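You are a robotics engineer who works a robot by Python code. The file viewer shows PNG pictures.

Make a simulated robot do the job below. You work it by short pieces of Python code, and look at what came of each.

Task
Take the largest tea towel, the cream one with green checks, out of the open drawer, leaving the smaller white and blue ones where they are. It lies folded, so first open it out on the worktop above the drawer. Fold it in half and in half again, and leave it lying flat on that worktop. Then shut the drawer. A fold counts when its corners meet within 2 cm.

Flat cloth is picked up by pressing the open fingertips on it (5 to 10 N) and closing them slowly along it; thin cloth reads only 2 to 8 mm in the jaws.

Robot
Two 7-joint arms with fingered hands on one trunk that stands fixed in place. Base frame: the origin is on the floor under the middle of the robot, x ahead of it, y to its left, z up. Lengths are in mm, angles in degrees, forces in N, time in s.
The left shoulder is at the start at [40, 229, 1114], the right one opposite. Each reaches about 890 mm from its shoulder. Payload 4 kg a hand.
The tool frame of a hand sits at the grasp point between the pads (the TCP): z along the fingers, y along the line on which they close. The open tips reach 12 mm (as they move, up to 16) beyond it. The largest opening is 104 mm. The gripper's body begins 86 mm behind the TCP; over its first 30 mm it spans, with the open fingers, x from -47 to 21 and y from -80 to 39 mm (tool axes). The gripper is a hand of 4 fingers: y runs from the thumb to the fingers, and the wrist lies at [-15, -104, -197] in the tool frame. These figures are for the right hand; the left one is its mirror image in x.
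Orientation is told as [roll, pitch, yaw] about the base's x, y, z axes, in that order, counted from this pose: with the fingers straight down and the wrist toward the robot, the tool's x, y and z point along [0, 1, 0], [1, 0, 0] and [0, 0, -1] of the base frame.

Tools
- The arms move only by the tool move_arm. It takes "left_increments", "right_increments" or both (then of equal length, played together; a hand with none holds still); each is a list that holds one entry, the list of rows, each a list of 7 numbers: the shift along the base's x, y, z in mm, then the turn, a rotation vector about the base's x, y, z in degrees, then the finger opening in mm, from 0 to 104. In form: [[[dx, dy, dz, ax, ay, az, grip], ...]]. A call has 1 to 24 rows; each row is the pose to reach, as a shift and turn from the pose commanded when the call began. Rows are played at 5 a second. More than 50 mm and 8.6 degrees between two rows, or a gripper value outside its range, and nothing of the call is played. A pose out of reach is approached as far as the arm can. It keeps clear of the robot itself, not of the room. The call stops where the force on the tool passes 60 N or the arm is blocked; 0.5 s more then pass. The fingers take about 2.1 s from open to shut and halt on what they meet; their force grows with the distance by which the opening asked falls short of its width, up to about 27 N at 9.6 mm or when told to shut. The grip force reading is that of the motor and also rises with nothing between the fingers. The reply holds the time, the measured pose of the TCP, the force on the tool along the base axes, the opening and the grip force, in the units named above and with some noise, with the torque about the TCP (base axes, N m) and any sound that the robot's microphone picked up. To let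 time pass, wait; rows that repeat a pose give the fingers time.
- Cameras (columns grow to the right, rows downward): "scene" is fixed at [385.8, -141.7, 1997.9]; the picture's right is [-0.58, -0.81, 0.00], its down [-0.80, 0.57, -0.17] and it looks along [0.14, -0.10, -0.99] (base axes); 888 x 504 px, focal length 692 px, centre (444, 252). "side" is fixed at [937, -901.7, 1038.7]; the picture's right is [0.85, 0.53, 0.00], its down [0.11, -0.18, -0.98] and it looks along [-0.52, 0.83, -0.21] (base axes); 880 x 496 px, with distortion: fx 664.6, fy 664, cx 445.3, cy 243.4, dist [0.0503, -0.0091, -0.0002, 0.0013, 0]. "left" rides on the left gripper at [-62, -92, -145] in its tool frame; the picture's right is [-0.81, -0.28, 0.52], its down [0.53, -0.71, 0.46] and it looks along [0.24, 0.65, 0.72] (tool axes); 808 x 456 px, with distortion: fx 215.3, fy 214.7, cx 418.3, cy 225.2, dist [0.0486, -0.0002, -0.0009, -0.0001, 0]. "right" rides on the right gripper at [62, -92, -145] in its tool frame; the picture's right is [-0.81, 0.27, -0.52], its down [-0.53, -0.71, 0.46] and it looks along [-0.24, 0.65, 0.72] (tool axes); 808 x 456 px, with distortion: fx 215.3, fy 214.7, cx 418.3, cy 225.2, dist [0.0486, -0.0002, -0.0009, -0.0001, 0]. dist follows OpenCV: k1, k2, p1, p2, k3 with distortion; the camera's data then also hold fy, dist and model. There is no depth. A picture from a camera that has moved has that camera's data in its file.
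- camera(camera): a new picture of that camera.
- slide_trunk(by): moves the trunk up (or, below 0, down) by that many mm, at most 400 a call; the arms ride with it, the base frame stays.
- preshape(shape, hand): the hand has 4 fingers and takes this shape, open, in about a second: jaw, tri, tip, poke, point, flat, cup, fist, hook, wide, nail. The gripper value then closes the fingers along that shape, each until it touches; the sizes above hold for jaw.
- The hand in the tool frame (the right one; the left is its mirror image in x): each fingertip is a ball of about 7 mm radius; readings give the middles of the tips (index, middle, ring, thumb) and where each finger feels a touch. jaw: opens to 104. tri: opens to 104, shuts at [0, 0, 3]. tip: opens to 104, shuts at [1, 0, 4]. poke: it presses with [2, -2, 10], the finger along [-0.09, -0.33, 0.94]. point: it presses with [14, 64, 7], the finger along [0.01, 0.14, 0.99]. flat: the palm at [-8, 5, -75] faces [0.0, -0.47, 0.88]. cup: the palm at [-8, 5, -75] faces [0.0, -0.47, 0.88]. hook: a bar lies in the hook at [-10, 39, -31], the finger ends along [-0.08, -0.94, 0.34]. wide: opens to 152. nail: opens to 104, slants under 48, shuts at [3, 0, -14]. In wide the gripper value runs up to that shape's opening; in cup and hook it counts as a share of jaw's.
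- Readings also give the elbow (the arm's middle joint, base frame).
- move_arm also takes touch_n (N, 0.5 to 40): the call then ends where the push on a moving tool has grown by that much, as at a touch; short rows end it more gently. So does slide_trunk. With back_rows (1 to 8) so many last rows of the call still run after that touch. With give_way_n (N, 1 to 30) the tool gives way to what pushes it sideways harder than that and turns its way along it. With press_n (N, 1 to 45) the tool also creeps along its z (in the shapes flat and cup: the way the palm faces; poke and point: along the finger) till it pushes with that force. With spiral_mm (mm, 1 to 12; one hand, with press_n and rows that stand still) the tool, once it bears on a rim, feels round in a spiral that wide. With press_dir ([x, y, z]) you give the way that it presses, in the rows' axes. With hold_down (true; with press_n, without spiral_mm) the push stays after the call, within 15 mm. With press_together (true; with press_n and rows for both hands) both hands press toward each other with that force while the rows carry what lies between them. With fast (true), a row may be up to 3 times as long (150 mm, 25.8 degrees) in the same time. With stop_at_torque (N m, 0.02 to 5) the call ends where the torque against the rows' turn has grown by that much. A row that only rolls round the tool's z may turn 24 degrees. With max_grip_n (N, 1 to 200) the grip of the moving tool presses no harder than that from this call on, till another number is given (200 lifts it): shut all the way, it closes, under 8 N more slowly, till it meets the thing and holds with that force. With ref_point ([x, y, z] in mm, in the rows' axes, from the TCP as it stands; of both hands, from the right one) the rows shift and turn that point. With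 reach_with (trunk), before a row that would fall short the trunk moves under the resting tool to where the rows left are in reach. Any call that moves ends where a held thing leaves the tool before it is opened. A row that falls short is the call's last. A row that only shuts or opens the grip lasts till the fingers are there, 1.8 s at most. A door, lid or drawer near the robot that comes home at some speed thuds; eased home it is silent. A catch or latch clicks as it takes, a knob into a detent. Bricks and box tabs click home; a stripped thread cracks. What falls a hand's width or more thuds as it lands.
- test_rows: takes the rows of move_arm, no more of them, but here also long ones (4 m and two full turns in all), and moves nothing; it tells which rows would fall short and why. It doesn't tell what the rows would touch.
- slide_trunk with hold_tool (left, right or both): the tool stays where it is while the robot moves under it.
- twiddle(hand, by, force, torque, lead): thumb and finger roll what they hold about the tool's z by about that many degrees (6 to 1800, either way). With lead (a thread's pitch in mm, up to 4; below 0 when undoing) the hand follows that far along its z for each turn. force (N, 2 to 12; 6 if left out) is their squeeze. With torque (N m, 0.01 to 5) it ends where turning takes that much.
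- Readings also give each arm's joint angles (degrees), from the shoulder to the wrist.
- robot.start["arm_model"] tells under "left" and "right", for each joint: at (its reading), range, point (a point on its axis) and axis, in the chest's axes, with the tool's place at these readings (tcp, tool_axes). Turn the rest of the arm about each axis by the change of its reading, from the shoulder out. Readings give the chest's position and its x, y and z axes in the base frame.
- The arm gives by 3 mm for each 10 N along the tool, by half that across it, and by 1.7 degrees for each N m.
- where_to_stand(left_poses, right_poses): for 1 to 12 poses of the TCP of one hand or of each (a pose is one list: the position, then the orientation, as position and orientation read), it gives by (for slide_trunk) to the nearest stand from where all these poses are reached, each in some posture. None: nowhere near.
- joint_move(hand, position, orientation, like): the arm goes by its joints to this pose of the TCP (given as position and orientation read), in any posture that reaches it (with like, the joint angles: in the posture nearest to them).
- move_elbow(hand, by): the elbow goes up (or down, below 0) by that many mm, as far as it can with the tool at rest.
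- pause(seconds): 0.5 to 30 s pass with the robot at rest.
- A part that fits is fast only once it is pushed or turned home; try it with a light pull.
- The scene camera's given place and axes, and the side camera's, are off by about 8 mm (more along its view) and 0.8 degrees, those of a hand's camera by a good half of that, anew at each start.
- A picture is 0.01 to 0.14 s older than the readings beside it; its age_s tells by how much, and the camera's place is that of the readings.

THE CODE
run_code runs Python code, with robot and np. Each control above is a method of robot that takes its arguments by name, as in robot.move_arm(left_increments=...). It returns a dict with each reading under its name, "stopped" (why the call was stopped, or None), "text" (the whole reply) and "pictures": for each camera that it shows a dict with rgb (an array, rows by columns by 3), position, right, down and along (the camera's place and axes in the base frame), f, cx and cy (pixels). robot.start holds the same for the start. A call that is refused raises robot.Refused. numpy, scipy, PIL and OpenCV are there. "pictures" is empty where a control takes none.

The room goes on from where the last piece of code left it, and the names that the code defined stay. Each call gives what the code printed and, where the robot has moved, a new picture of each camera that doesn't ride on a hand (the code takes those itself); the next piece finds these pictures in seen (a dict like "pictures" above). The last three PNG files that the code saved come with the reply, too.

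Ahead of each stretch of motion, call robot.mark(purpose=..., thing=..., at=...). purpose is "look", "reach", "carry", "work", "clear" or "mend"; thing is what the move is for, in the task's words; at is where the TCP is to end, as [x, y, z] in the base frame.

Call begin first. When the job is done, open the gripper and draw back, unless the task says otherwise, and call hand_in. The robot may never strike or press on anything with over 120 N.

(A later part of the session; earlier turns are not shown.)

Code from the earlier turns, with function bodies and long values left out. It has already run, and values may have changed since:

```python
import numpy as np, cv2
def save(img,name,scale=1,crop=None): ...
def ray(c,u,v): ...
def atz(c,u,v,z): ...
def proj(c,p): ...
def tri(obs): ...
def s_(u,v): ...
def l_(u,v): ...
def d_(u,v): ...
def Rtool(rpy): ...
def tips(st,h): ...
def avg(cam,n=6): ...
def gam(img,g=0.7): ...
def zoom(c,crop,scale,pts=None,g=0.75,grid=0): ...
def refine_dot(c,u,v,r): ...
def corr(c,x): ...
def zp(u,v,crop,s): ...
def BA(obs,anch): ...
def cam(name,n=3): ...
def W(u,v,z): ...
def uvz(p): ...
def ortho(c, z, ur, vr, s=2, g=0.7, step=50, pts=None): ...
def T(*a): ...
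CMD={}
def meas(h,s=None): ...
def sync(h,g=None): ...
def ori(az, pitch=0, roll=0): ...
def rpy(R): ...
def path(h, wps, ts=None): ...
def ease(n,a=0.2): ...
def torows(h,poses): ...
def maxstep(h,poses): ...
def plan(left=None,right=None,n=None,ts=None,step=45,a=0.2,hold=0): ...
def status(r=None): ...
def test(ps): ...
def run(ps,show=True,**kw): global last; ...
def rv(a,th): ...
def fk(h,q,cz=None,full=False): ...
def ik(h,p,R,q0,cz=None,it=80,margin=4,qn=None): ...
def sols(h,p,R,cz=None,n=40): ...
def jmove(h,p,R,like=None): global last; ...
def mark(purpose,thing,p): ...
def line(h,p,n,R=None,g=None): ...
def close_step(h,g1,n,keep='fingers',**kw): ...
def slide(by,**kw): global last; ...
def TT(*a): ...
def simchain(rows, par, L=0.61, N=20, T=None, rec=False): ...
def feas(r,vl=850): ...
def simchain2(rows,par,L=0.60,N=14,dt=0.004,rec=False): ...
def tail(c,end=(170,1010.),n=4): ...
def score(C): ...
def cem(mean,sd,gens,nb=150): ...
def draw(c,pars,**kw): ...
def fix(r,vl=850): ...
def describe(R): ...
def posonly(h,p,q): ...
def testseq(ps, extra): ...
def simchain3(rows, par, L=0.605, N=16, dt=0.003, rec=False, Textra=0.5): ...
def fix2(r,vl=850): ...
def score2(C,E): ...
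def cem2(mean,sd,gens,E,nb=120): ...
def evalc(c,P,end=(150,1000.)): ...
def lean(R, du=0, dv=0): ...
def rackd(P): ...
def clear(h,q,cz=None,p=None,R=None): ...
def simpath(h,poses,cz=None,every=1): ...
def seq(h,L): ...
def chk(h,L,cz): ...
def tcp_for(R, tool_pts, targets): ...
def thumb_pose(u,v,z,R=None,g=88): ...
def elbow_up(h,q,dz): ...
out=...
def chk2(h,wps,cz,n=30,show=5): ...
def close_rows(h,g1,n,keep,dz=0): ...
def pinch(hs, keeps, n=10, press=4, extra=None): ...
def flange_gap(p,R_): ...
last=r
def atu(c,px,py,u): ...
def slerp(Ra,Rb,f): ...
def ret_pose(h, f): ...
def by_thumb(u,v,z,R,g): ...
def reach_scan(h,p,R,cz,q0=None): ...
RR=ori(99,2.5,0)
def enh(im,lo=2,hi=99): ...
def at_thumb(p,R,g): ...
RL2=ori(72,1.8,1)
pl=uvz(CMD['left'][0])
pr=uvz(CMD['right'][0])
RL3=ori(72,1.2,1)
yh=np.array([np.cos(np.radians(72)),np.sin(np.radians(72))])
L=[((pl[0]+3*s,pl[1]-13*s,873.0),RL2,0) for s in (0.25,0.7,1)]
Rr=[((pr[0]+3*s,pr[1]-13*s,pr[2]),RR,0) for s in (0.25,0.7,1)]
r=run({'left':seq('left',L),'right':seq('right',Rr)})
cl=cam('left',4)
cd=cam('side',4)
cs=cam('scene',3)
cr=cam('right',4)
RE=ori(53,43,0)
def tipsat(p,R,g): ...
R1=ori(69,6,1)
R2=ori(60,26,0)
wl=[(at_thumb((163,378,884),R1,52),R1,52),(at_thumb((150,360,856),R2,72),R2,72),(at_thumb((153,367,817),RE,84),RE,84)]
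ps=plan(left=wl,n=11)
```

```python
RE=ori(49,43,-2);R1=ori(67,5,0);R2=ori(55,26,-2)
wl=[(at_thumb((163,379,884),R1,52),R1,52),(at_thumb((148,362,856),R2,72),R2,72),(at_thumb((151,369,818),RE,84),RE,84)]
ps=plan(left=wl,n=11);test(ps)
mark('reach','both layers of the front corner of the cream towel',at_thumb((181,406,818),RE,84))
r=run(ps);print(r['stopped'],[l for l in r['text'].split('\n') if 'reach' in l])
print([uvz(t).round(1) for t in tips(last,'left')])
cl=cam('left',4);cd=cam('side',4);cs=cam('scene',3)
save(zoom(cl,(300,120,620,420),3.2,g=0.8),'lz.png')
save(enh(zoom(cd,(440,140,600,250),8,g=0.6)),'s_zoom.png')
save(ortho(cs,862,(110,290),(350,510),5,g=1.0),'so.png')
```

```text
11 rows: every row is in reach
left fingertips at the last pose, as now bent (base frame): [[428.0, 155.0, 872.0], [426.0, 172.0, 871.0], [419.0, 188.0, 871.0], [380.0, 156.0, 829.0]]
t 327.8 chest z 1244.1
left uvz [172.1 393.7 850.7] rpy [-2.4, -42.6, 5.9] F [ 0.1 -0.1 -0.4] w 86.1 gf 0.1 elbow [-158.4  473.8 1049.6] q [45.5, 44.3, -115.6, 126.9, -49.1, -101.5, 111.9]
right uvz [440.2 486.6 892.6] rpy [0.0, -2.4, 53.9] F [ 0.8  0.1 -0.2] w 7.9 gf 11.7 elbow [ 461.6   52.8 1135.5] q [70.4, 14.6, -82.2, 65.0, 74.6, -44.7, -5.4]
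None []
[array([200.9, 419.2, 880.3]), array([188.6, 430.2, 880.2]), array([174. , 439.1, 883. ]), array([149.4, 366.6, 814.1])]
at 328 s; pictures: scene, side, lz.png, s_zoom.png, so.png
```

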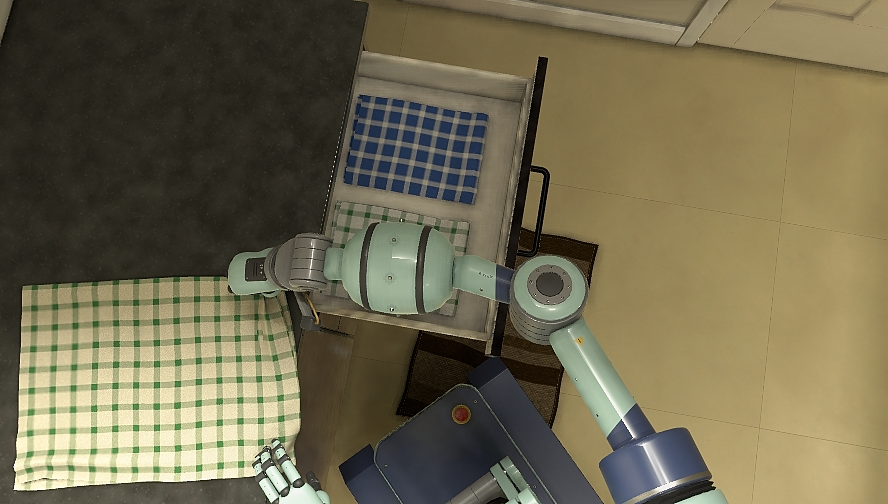

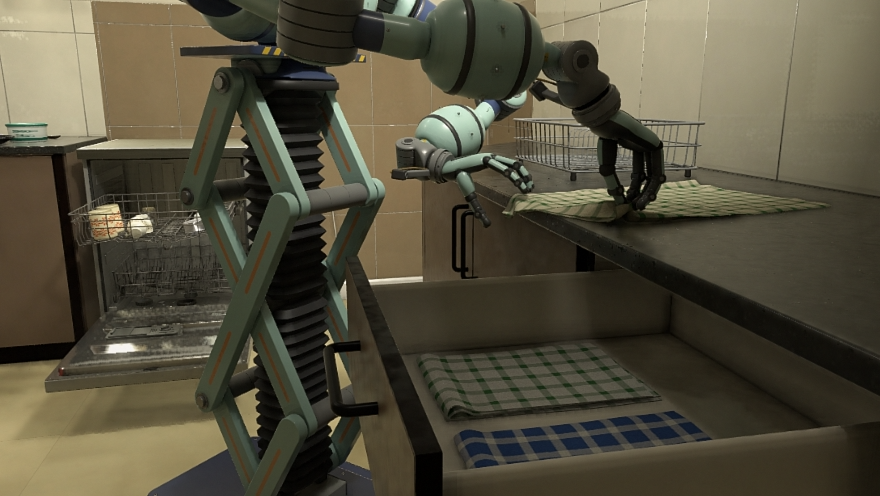

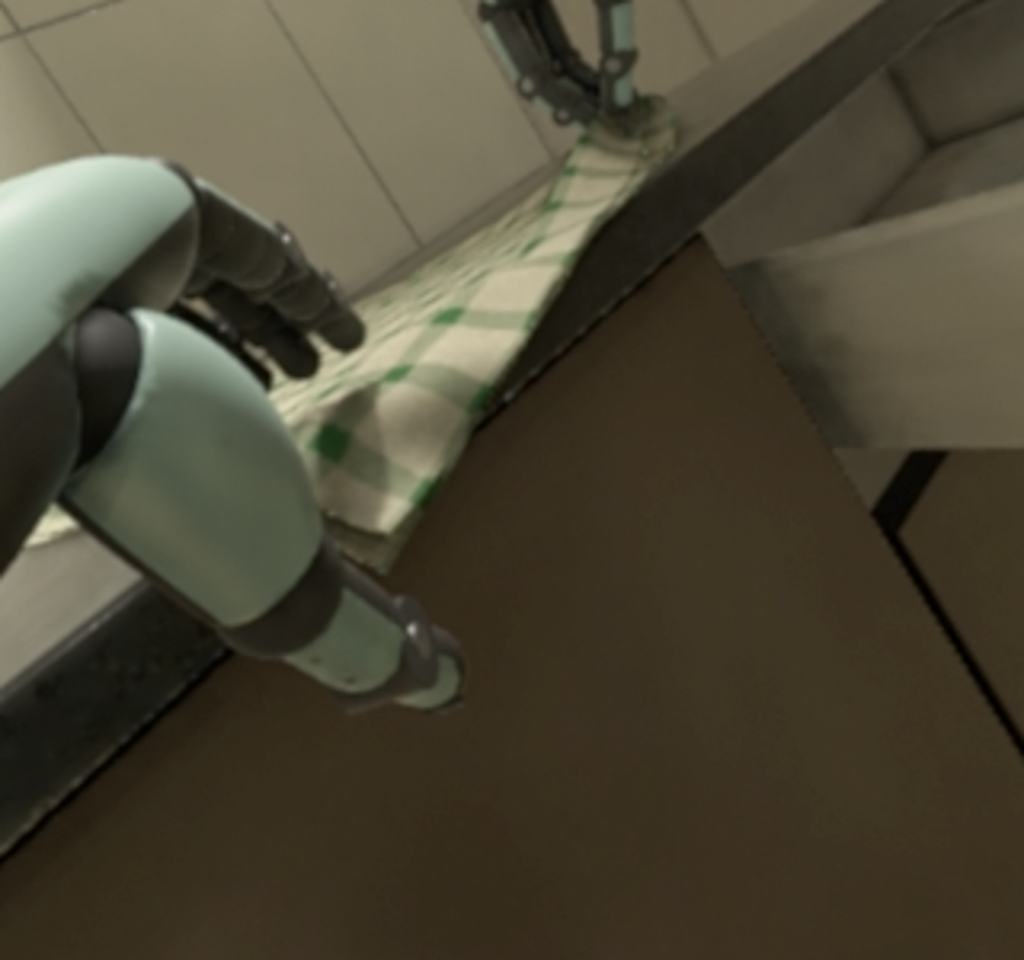

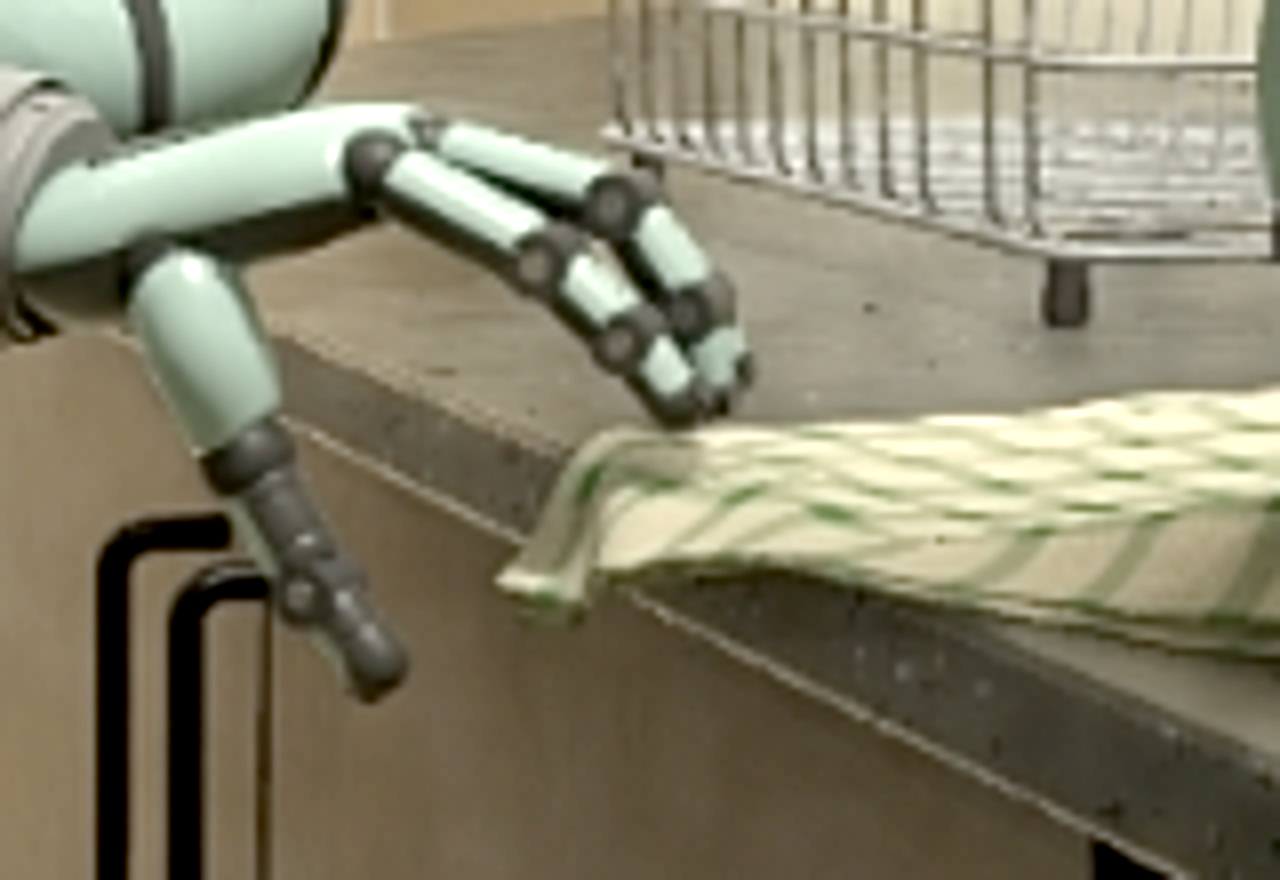

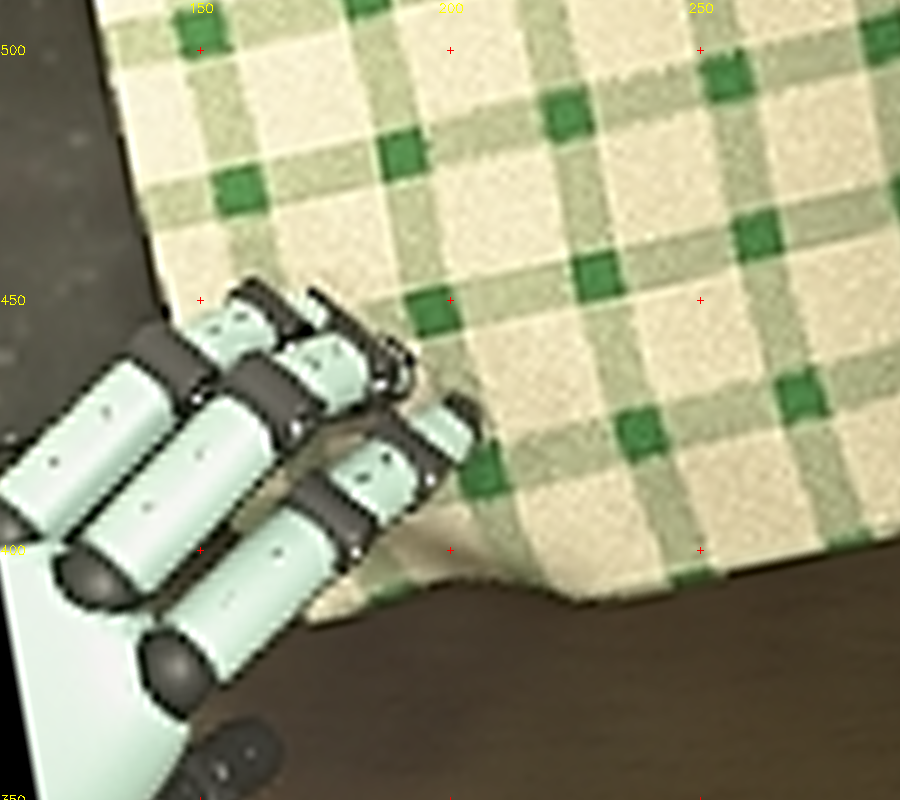

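```python
C1=((300,120),3.2);C2=((440,140),8)
print('top corner',TT((cl,*zp(385,535,*C1)),(cd,*zp(498,578,*C2))))
print('lower corner',TT((cl,*zp(386,574,*C1)),(cd,*zp(505,592,*C2))))
print('stripe1 edge',TT((cl,*zp(428,497,*C1)),(cd,*zp(545,602,*C2))))
print('valley',TT((cl,*zp(470,440,*C1)),(cd,*zp(578,618,*C2))))
print('stripe2 edge',TT((cl,*zp(484,400,*C1)),(cd,*zp(598,575,*C2))))
for az in (40,46,52):
  for pi,ro in ((55,0),(62,0),(62,-10)):
    R_=ori(az,pi,ro);res=[]
    for th in ((183,407,820),(183,403,868)):
        p=at_thumb(th,R_,54);e,q,l=reach_scan('left',p,R_,1244);res.append((float(e),l))
        if th[2]<830:
            qq=np.array(q,float);pts=fk('left',qq,1244,True)[2];bul=uvz(pts[4]*.52+pts[5]*.48)
            out=(q,uvz(pts[3]).round(0),uvz(pts[5]).round(0),'bulb',bul.round(0),round(np.hypot(max(418-bul[1],0),max(bul[2]-861,0))-78))
    print(az,pi,ro,res,*out)
```

```text
top corner (array([165.5, 390.4, 835.2]), [0.4, 0.4])
lower corner (array([160.5, 392.9, 828.9]), [2.6, 2.6])
stripe1 edge (array([183.4, 395.8, 832.7]), [0.3, 0.3])
valley (array([205. , 396.8, 834.5]), [1.5, 1.5])
stripe2 edge (array([215.4, 396.7, 843.5]), [1.1, 1.1])
40 55 0 [(0.2, 21), (0.2, 18)] [49, 45, -120, 117, -62, -94, 119] [-156.  484. 1061.] [ 13. 282. 885.] bulb [-46. 360. 939.] 19
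40 62 0 [(0.0, 17), (0.3, 17)] [47, 43, -121, 113, -69, -98, 121] [-151.  477. 1049.] [  8. 276. 862.] bulb [-47. 354. 920.] 9
40 62 -10 [(0.0, 17), (0.0, 17)] [45, 44, -119, 112, -69, -98, 131] [-160.  474. 1046.] [  5. 280. 857.] bulb [-53. 355. 915.] 5
46 55 0 [(0.1, 15), (0.1, 14)] [46, 43, -117, 117, -59, -100, 116] [-152.  475. 1047.] [ 22. 265. 885.] bulb [-38. 345. 934.] 25
46 62 0 [(0.3, 11), (0.2, 11)] [45, 41, -119, 112, -66, -104, 118] [-145.  469. 1038.] [ 18. 264. 858.] bulb [-38. 343. 913.] 13
46 62 -10 [(0.0, 12), (0.2, 11)] [43, 42, -117, 112, -66, -103, 128] [-154.  466. 1034.] [ 14. 264. 857.] bulb [-44. 342. 911.] 13
52 55 0 [(0.1, 9), (0.1, 8)] [45, 40, -115, 116, -56, -106, 114] [-138.  468. 1036.] [ 39. 252. 885.] bulb [-21. 335. 930.] 30
52 62 0 [(0.3, 6), (0.2, 5)] [43, 38, -116, 111, -63, -109, 115] [-133.  459. 1024.] [ 36. 248. 858.] bulb [-22. 329. 909.] 23
52 62 -10 [(0.0, 6), (0.2, 5)] [41, 39, -114, 111, -64, -109, 125] [-143.  456. 1021.] [ 32. 249. 857.] bulb [-28. 328. 906.] 22
at 328 s; pictures: none, as the robot has not moved
```

```python
RE2=ori(49,60,-2);RE1=ori(49,53,-2)
wl=[(at_thumb((158,381,813),RE1,69),RE1,69),(at_thumb((178,407,812),RE2,59),RE2,59)]
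ps=plan(left=wl,n=7);test(ps)
for p,R_,g in ps['left']: print(round(g),*tipsat(p,R_,g))
r=run(ps);print(r['stopped'],[l for l in r['text'].split('\n') if 'reach' in l])
print([uvz(t).round(1) for t in tips(last,'left')])
cl=cam('left',4);cd=cam('side',4)
save(zoom(cl,(330,150,560,380),4.4,g=0.7),'lz.png')
save(enh(zoom(cd,(440,140,600,250),8,g=0.6)),'s_zoom.png')
```

```text
7 rows: left hand would fall short: row 7 (row 7: the arm would meet the robot's body; short by 4.0 mm and 1.0 degrees; the last pose is in reach with the trunk moved by -50.0 mm; with reach_with the robot looks for a place from which the rows are in reach)
left fingertips at the last pose, as now bent (base frame): [[456.0, 162.0, 883.0], [455.0, 179.0, 884.0], [450.0, 195.0, 885.0], [406.0, 162.0, 799.0]]
82 [200. 420. 884.] [188. 432. 884.] [173. 441. 886.] [152. 370. 817.]
78 [198. 419. 883.] [186. 430. 882.] [171. 440. 884.] [154. 373. 815.]
73 [196. 418. 881.] [184. 429. 881.] [169. 438. 882.] [156. 377. 814.]
69 [194. 417. 880.] [182. 429. 879.] [167. 438. 881.] [158. 381. 813.]
65 [196. 420. 878.] [183. 432. 877.] [168. 441. 879.] [163. 388. 812.]
61 [202. 428. 877.] [189. 439. 876.] [174. 448. 877.] [172. 400. 812.]
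59 [206. 433. 876.] [193. 444. 875.] [178. 453. 876.] [178. 407. 812.]
t 332.0 chest z 1244.4
left uvz [185.2 416.3 844.6] rpy [-3.6, -59.0, 7.5] F [ 0.2  0.4 -0.2] w 60.7 gf 0.1 elbow [-283.8  205.6  932.2] q [-21.9, 22.6, -32.1, 112.2, -102.6, -44.4, 111.2]
right uvz [440.5 486.5 892.7] rpy [0.0, -2.4, 53.9] F [-0.  -0.7  0.1] w 7.9 gf 12.4 elbow [ 460.7   53.5 1134.2] q [70.4, 14.6, -82.2, 64.9, 74.6, -44.7, -5.6]
None ["left hand out of reach, approached as far as the arm can: row 7 (row 7: the arm would meet the robot's body; short by 4.0 mm and 1.0 degrees)"]
[array([204.1, 430.8, 874.1]), array([190.6, 440.7, 874.5]), array([176.1, 448.7, 875.6]), array([175.2, 402.2, 811.6])]
at 332 s; pictures: scene, side, lz.png, s_zoom.png
```

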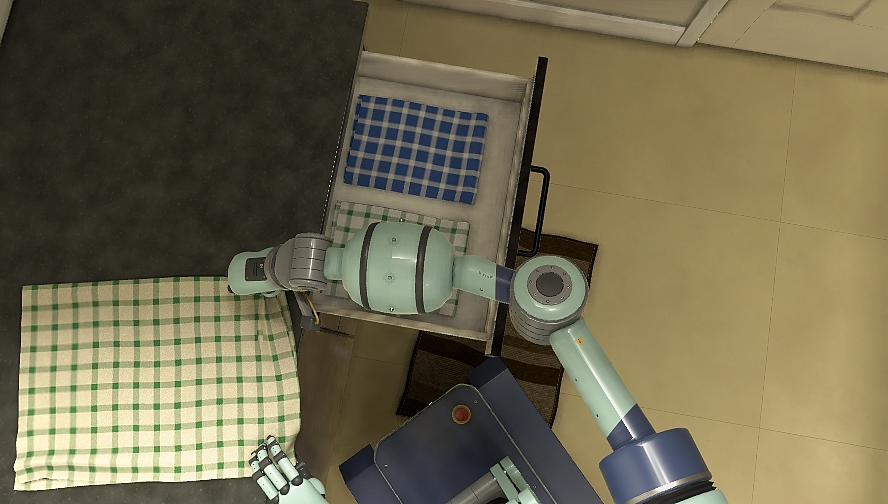

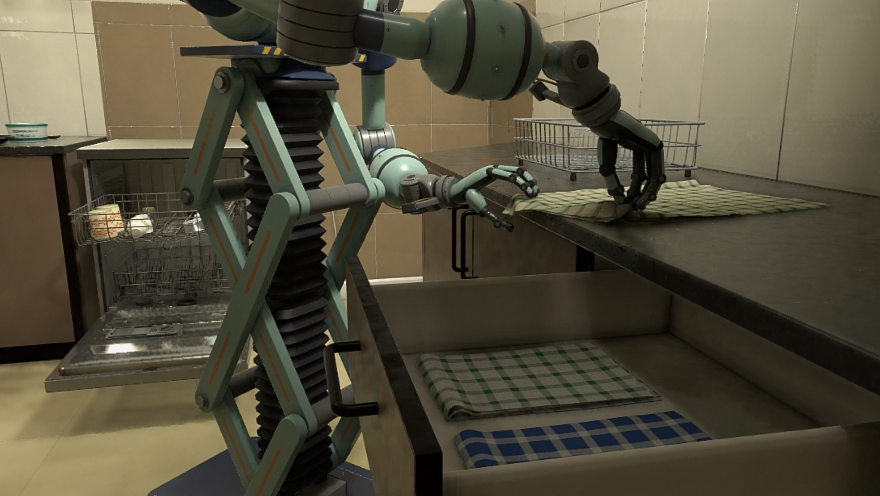

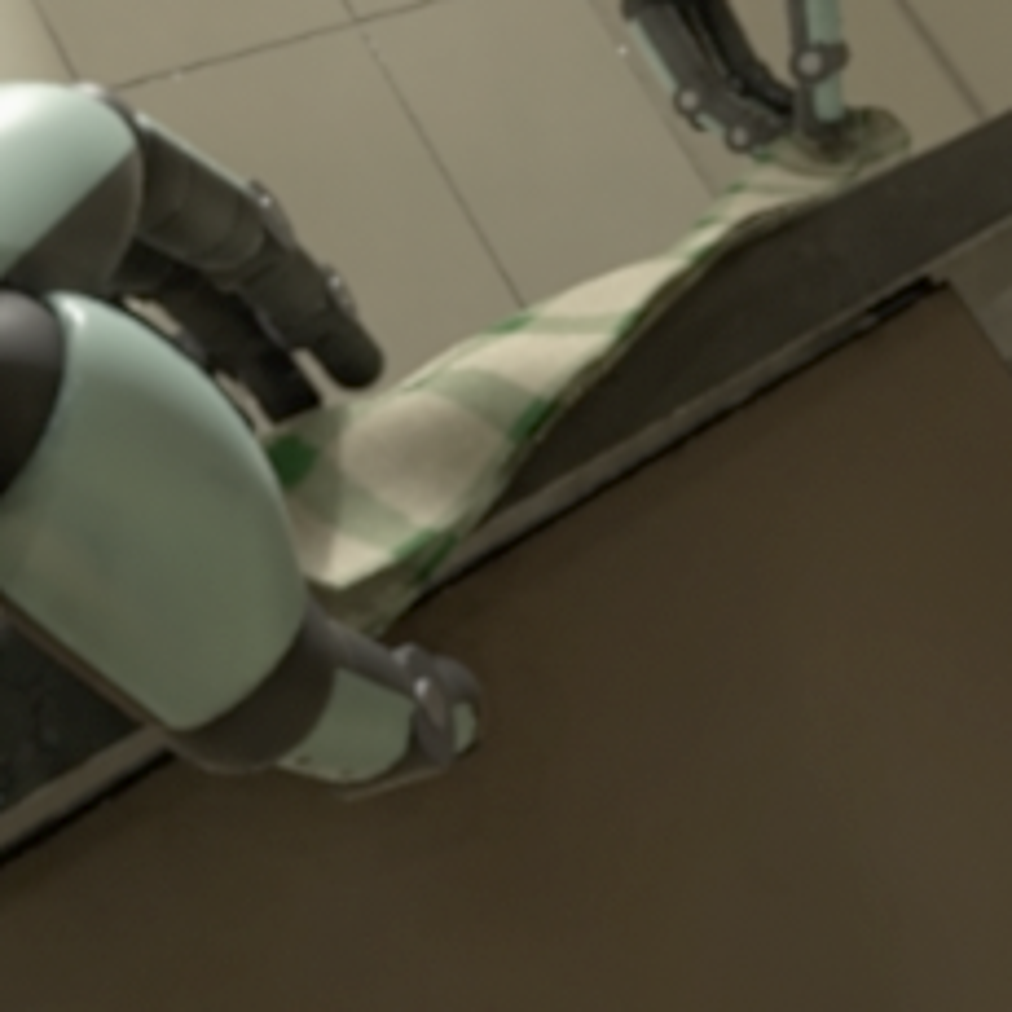

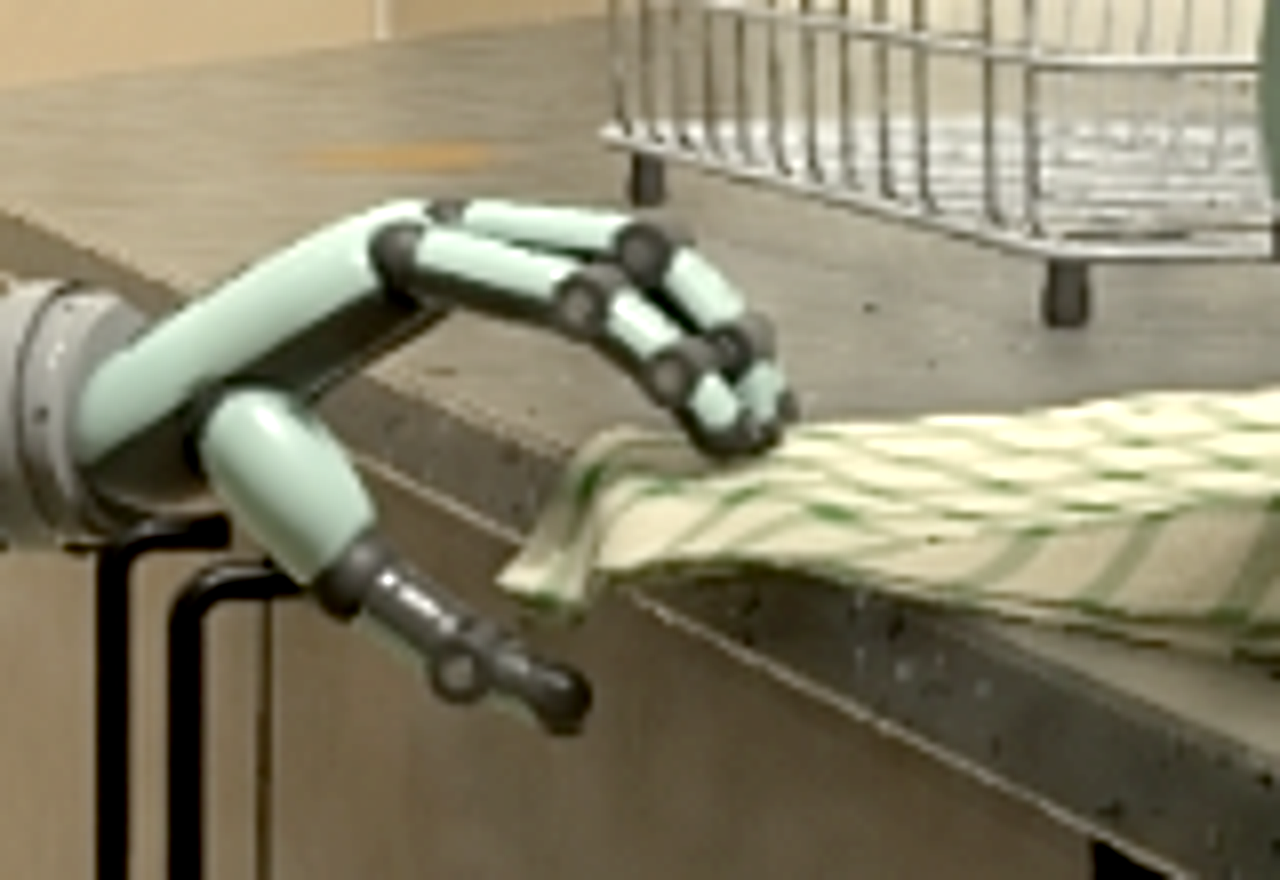

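```python
sync('left',60)
TH2=[((177,406,817),58,59),((177.5,405,824),57,57),((177,400,832),57,53),((176,396,842),56,47),((175,394,853),56,40),((175,396,862),55,34),((175,400,866),55,28)]
L=[(at_thumb(t,ori(50,p,-2),g),ori(50,p,-2),g) for t,p,g in TH2]
ps={'left':seq('left',L)};test(ps)
for p,R_,g in ps['left']: print(round(g),*tipsat(p,R_,g))
```

```text
7 rows: every row is in reach
left fingertips at the last pose, as now bent (base frame): [[440.0, 159.0, 913.0], [438.0, 176.0, 912.0], [434.0, 191.0, 914.0], [396.0, 159.0, 852.0]]
59 [206. 434. 880.] [193. 445. 879.] [178. 454. 880.] [177. 406. 817.]
57 [206. 433. 884.] [193. 444. 883.] [178. 453. 885.] [177. 405. 824.]
53 [204. 426. 889.] [192. 438. 888.] [176. 446. 890.] [177. 400. 832.]
47 [202. 420. 893.] [189. 432. 892.] [174. 440. 894.] [176. 396. 842.]
40 [199. 415. 898.] [186. 426. 898.] [171. 435. 899.] [175. 394. 853.]
34 [197. 415. 902.] [184. 426. 901.] [169. 435. 903.] [175. 396. 862.]
28 [195. 416. 901.] [182. 428. 900.] [167. 436. 902.] [175. 400. 866.]
at 332 s; pictures: scene, side
```

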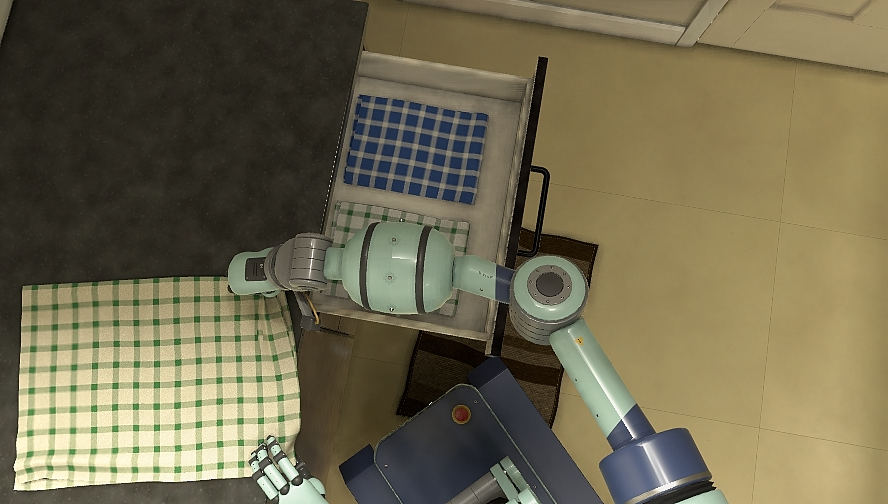

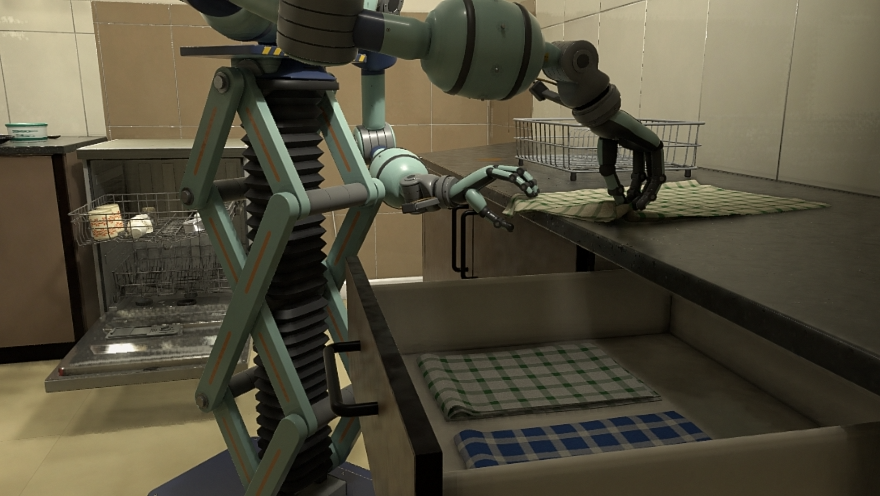

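```python
TH2=[((177,406,817),58,60),((177.5,405,824),58,60),((177,400,832),58,60),((176,396,842),57,60),((175,394,853),57,53),((175,396,862),56,44),((175,400,866),56,36)]
L=[(at_thumb(t,ori(50,p,-2),g),ori(50,p,-2),g) for t,p,g in TH2]
ps={'left':seq('left',L)}
def ok(ps):
    n=len(next(iter(ps.values())));idx=np.unique(np.linspace(0,n-1,min(n,24)).round().astype(int))
    r=robot.test_rows(**{h+'_increments':[torows(h,[p[i] for i in idx])] for h,p in ps.items()})
    g='every row is in reach' in r['text']
    if not g: print(r['text'])
    return g
if ok(ps):
    r=run(ps);print(r['stopped'],[l for l in r['text'].split('\n') if 'reach' in l])
    print([uvz(t).round(1) for t in tips(last,'left')])
    cl=cam('left',4);cd=cam('side',4)
    save(zoom(cl,(330,150,560,380),4.4,g=0.7),'lz.png')
    save(enh(zoom(cd,(440,140,600,250),8,g=0.6)),'s_zoom.png')
```

```text
t 334.0 chest z 1243.9
left uvz [182.8 409.1 888.3] rpy [-3.9, -56.0, 8.1] F [-0.2 -0.1  0.8] w 38.1 gf 5.8 elbow [-292.   179.4  936.6] q [-26.2, 19.7, -27.9, 123.7, -90.9, -38.7, 94.7]
right uvz [440.5 486.7 892.6] rpy [0.0, -2.4, 53.9] F [0.1 0.5 0.1] w 7.9 gf 12.1 elbow [ 460.7   53.5 1134.2] q [70.4, 14.6, -82.2, 64.9, 74.6, -44.7, -5.5]
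None []
[array([198.6, 420.2, 908.4]), array([185.6, 430.2, 907.2]), array([171.8, 439. , 910.5]), array([174.5, 398. , 863.4])]
at 335 s; pictures: scene, side, lz.png, s_zoom.png
```

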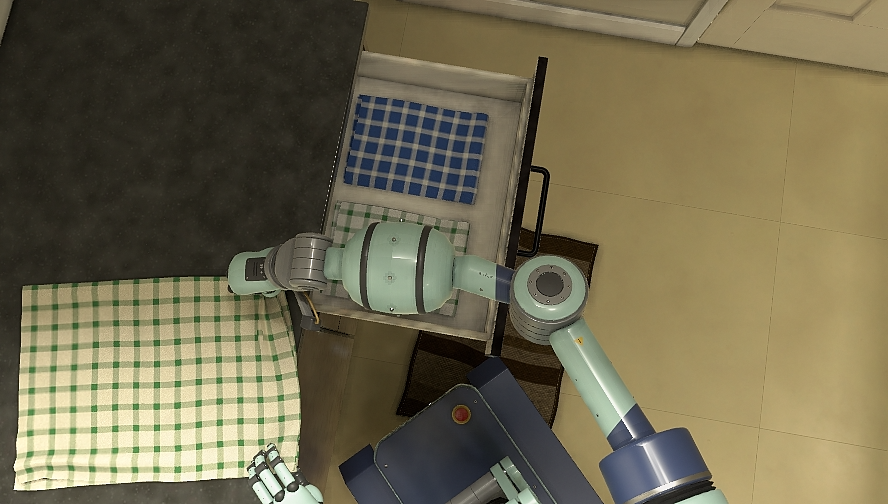

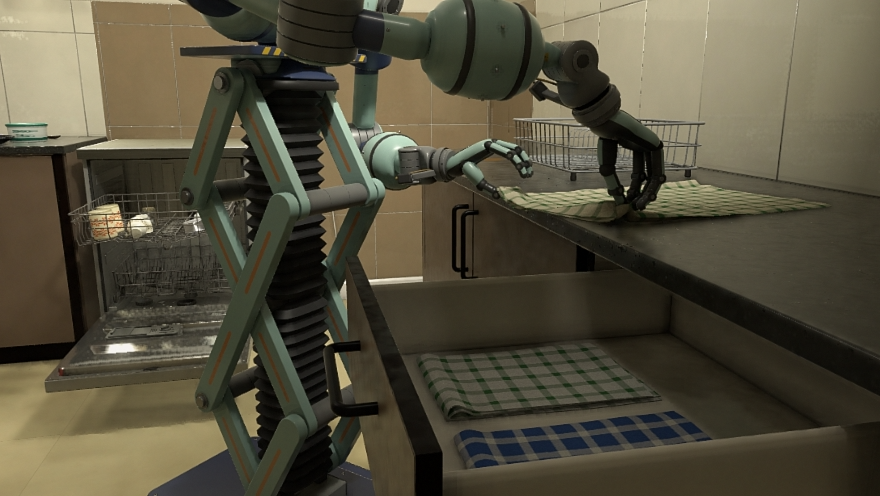

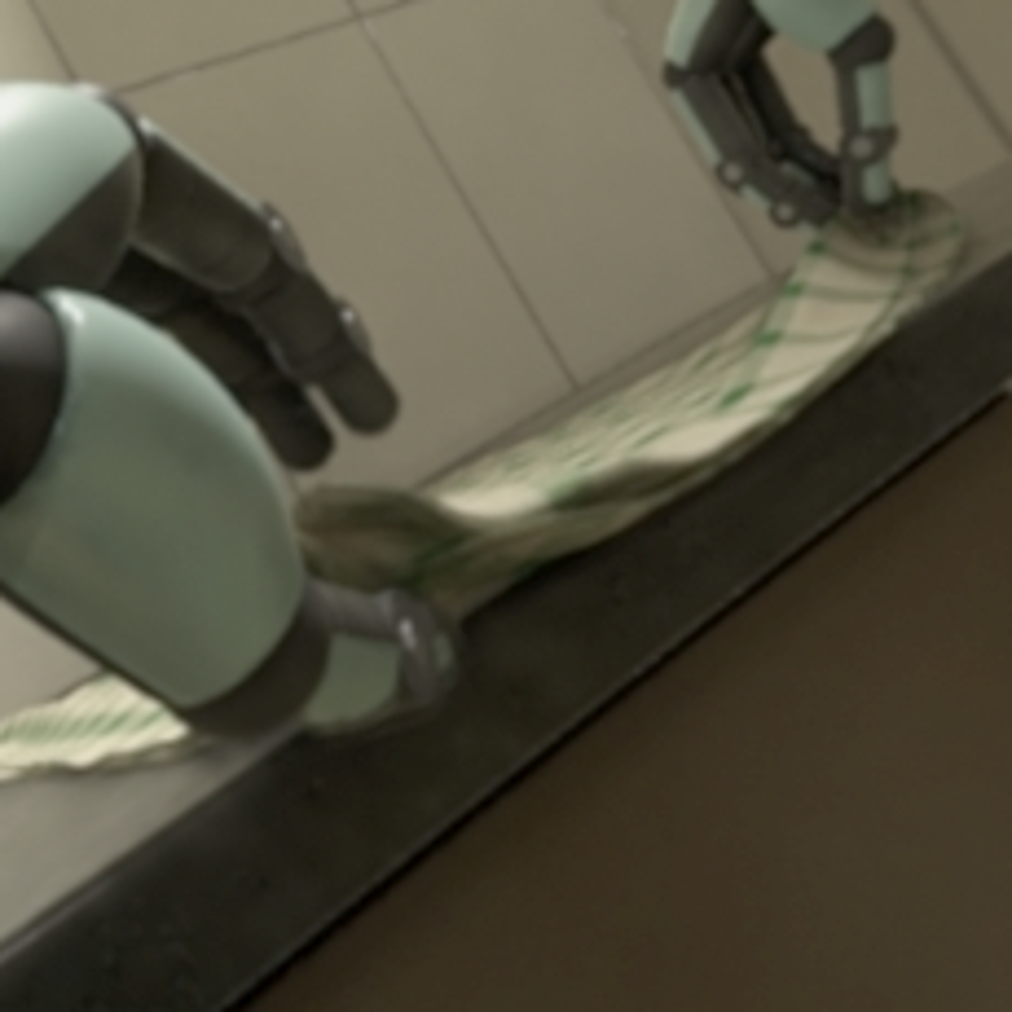

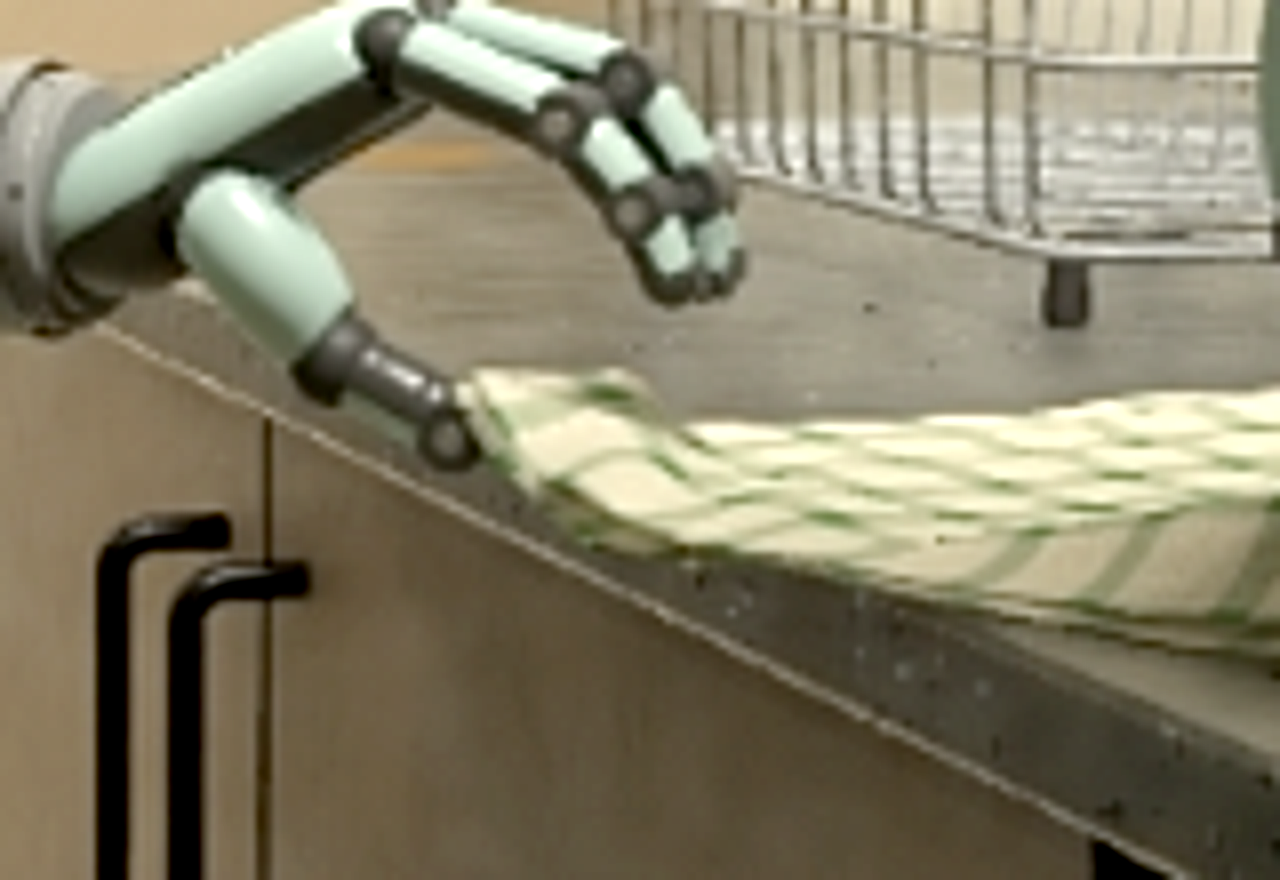

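```python
cl=cam('left',8);cd=cam('side',8);cs=cam('scene',5)
C1=((370,230),9);C2=((485,175),18)
save(enh(zoom(cl,(370,230,480,320),9,g=0.6)),'lz.png')
save(enh(zoom(cd,(485,175,545,215),18,g=0.7)),'s_zoom.png')
save(ortho(cs,878,(130,250),(350,470),8,g=1.0,step=20),'so.png')
```

```text
at 335 s; pictures: lz.png, s_zoom.png, so.png
```

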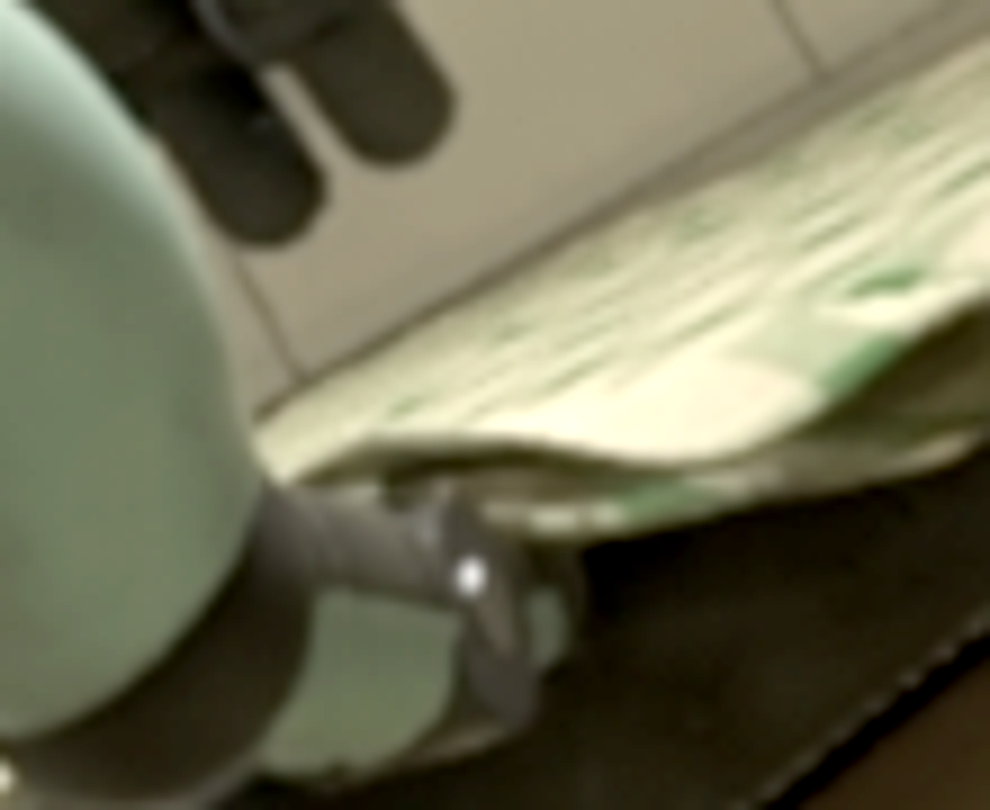

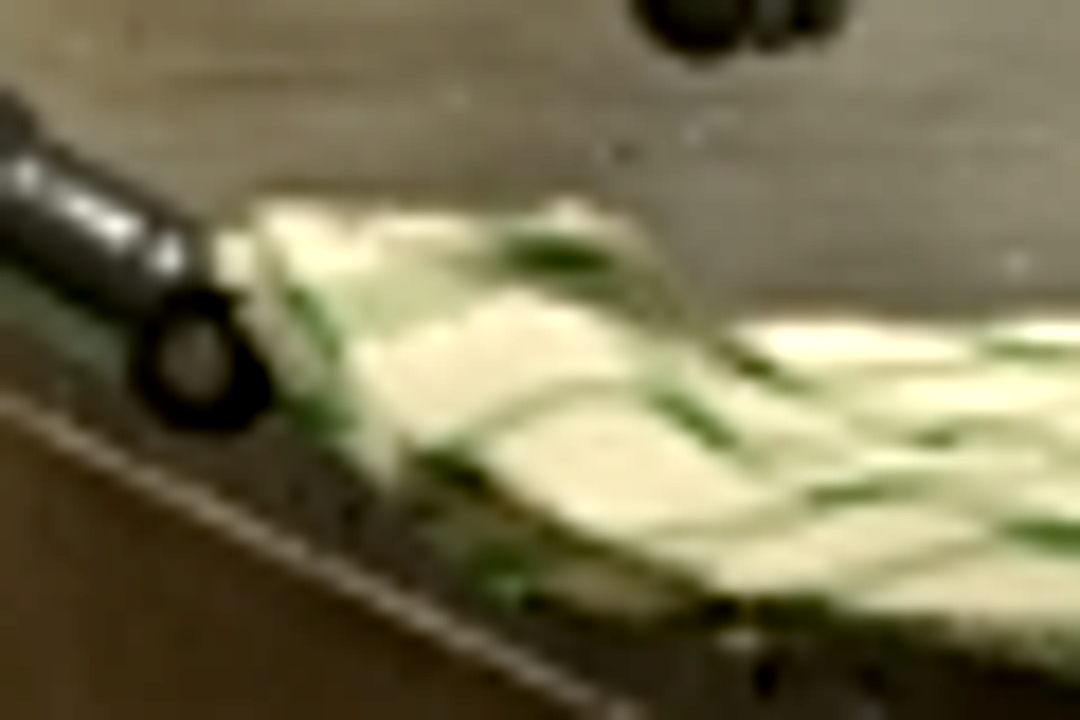

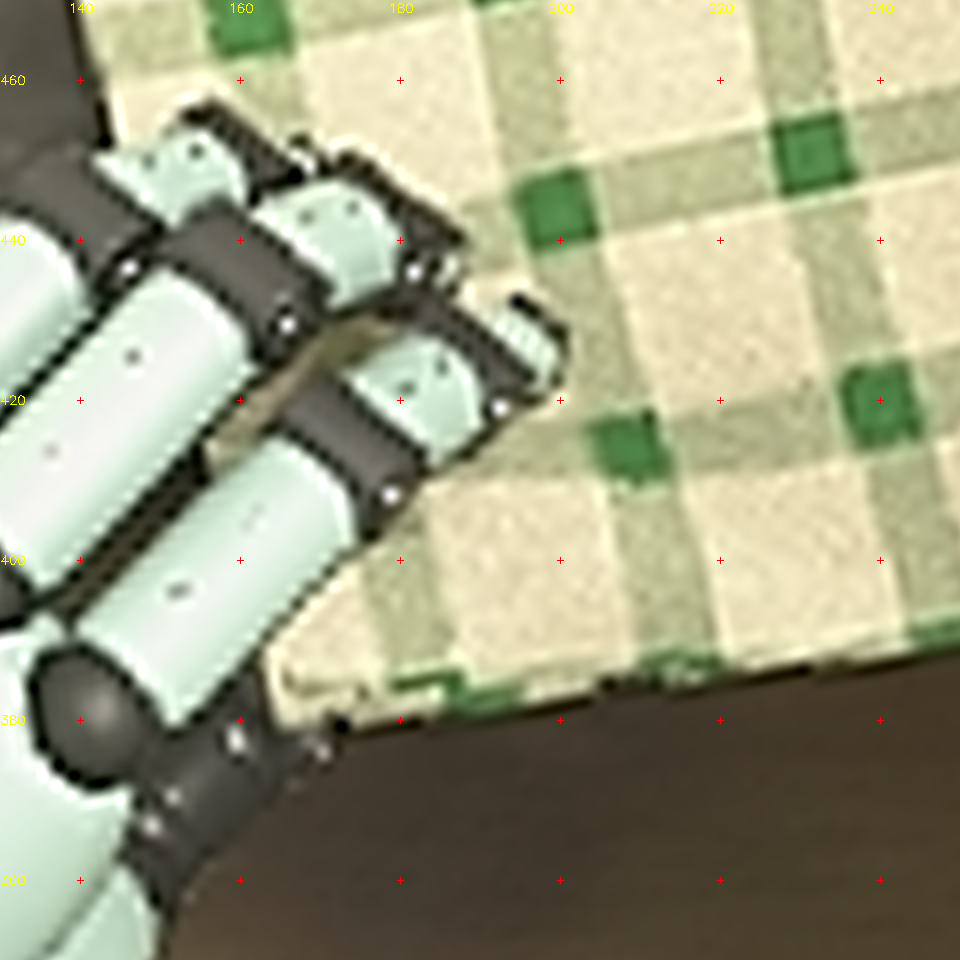

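```python
RG=ori(50,56,-2)
TH2=[((176.5,401,866),30),((178,402.5,867),23),((179,403,867.5),16),((179,403,868),9),((179,403,868),3),((179,403,868),0),((179,403,868),0)]
ps={'left':seq('left',[(at_thumb(t,RG,g),RG,g) for t,g in TH2])}
mark('work','grip both layers of the cream towel corner',at_thumb((179,403,868),RG,0))
if ok(ps):
    r=run(ps);print(r['stopped'],last['left_fingertips'])
    print([uvz(t).round(1) for t in tips(last,'left')])
    cl=cam('left',5);cd=cam('side',5);cs=cam('scene',4)
    save(enh(zoom(cl,(350,190,520,330),6,g=0.6)),'lz.png')
    save(enh(zoom(cd,(460,160,560,220),12,g=0.7)),'s_zoom.png')
    save(ortho(cs,863,(30,520),(340,920),1.7),'o_scene.png')
```

```text
t 336.6 chest z 1243.9
left uvz [179.8 404.8 875.9] rpy [-3.9, -56.0, 8.1] F [-0.2  0.2  0.5] w 0.0 gf 0.0 elbow [-292.2  180.7  938.6] q [-26.4, 20.0, -28.9, 121.5, -94.3, -39.9, 98.5]
right uvz [440.6 486.6 892.6] rpy [0.0, -2.4, 53.9] F [-0.  -0.1  0.1] w 7.9 gf 11.9 elbow [ 460.7   53.5 1134.2] q [70.4, 14.6, -82.2, 64.9, 74.6, -44.7, -5.5]
None [[-6.2, 7.2, 4.9], [10.4, 2.5, 5.2], [26.3, 0.1, 0.7], [0.0, -11.2, 3.7]]
[array([189.7, 407. , 879.4]), array([175.6, 415.8, 874.7]), array([160.2, 422.2, 874.6]), array([178.1, 402.1, 864.6])]
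at 337 s; pictures: scene, side, lz.png, s_zoom.png, o_scene.png
```

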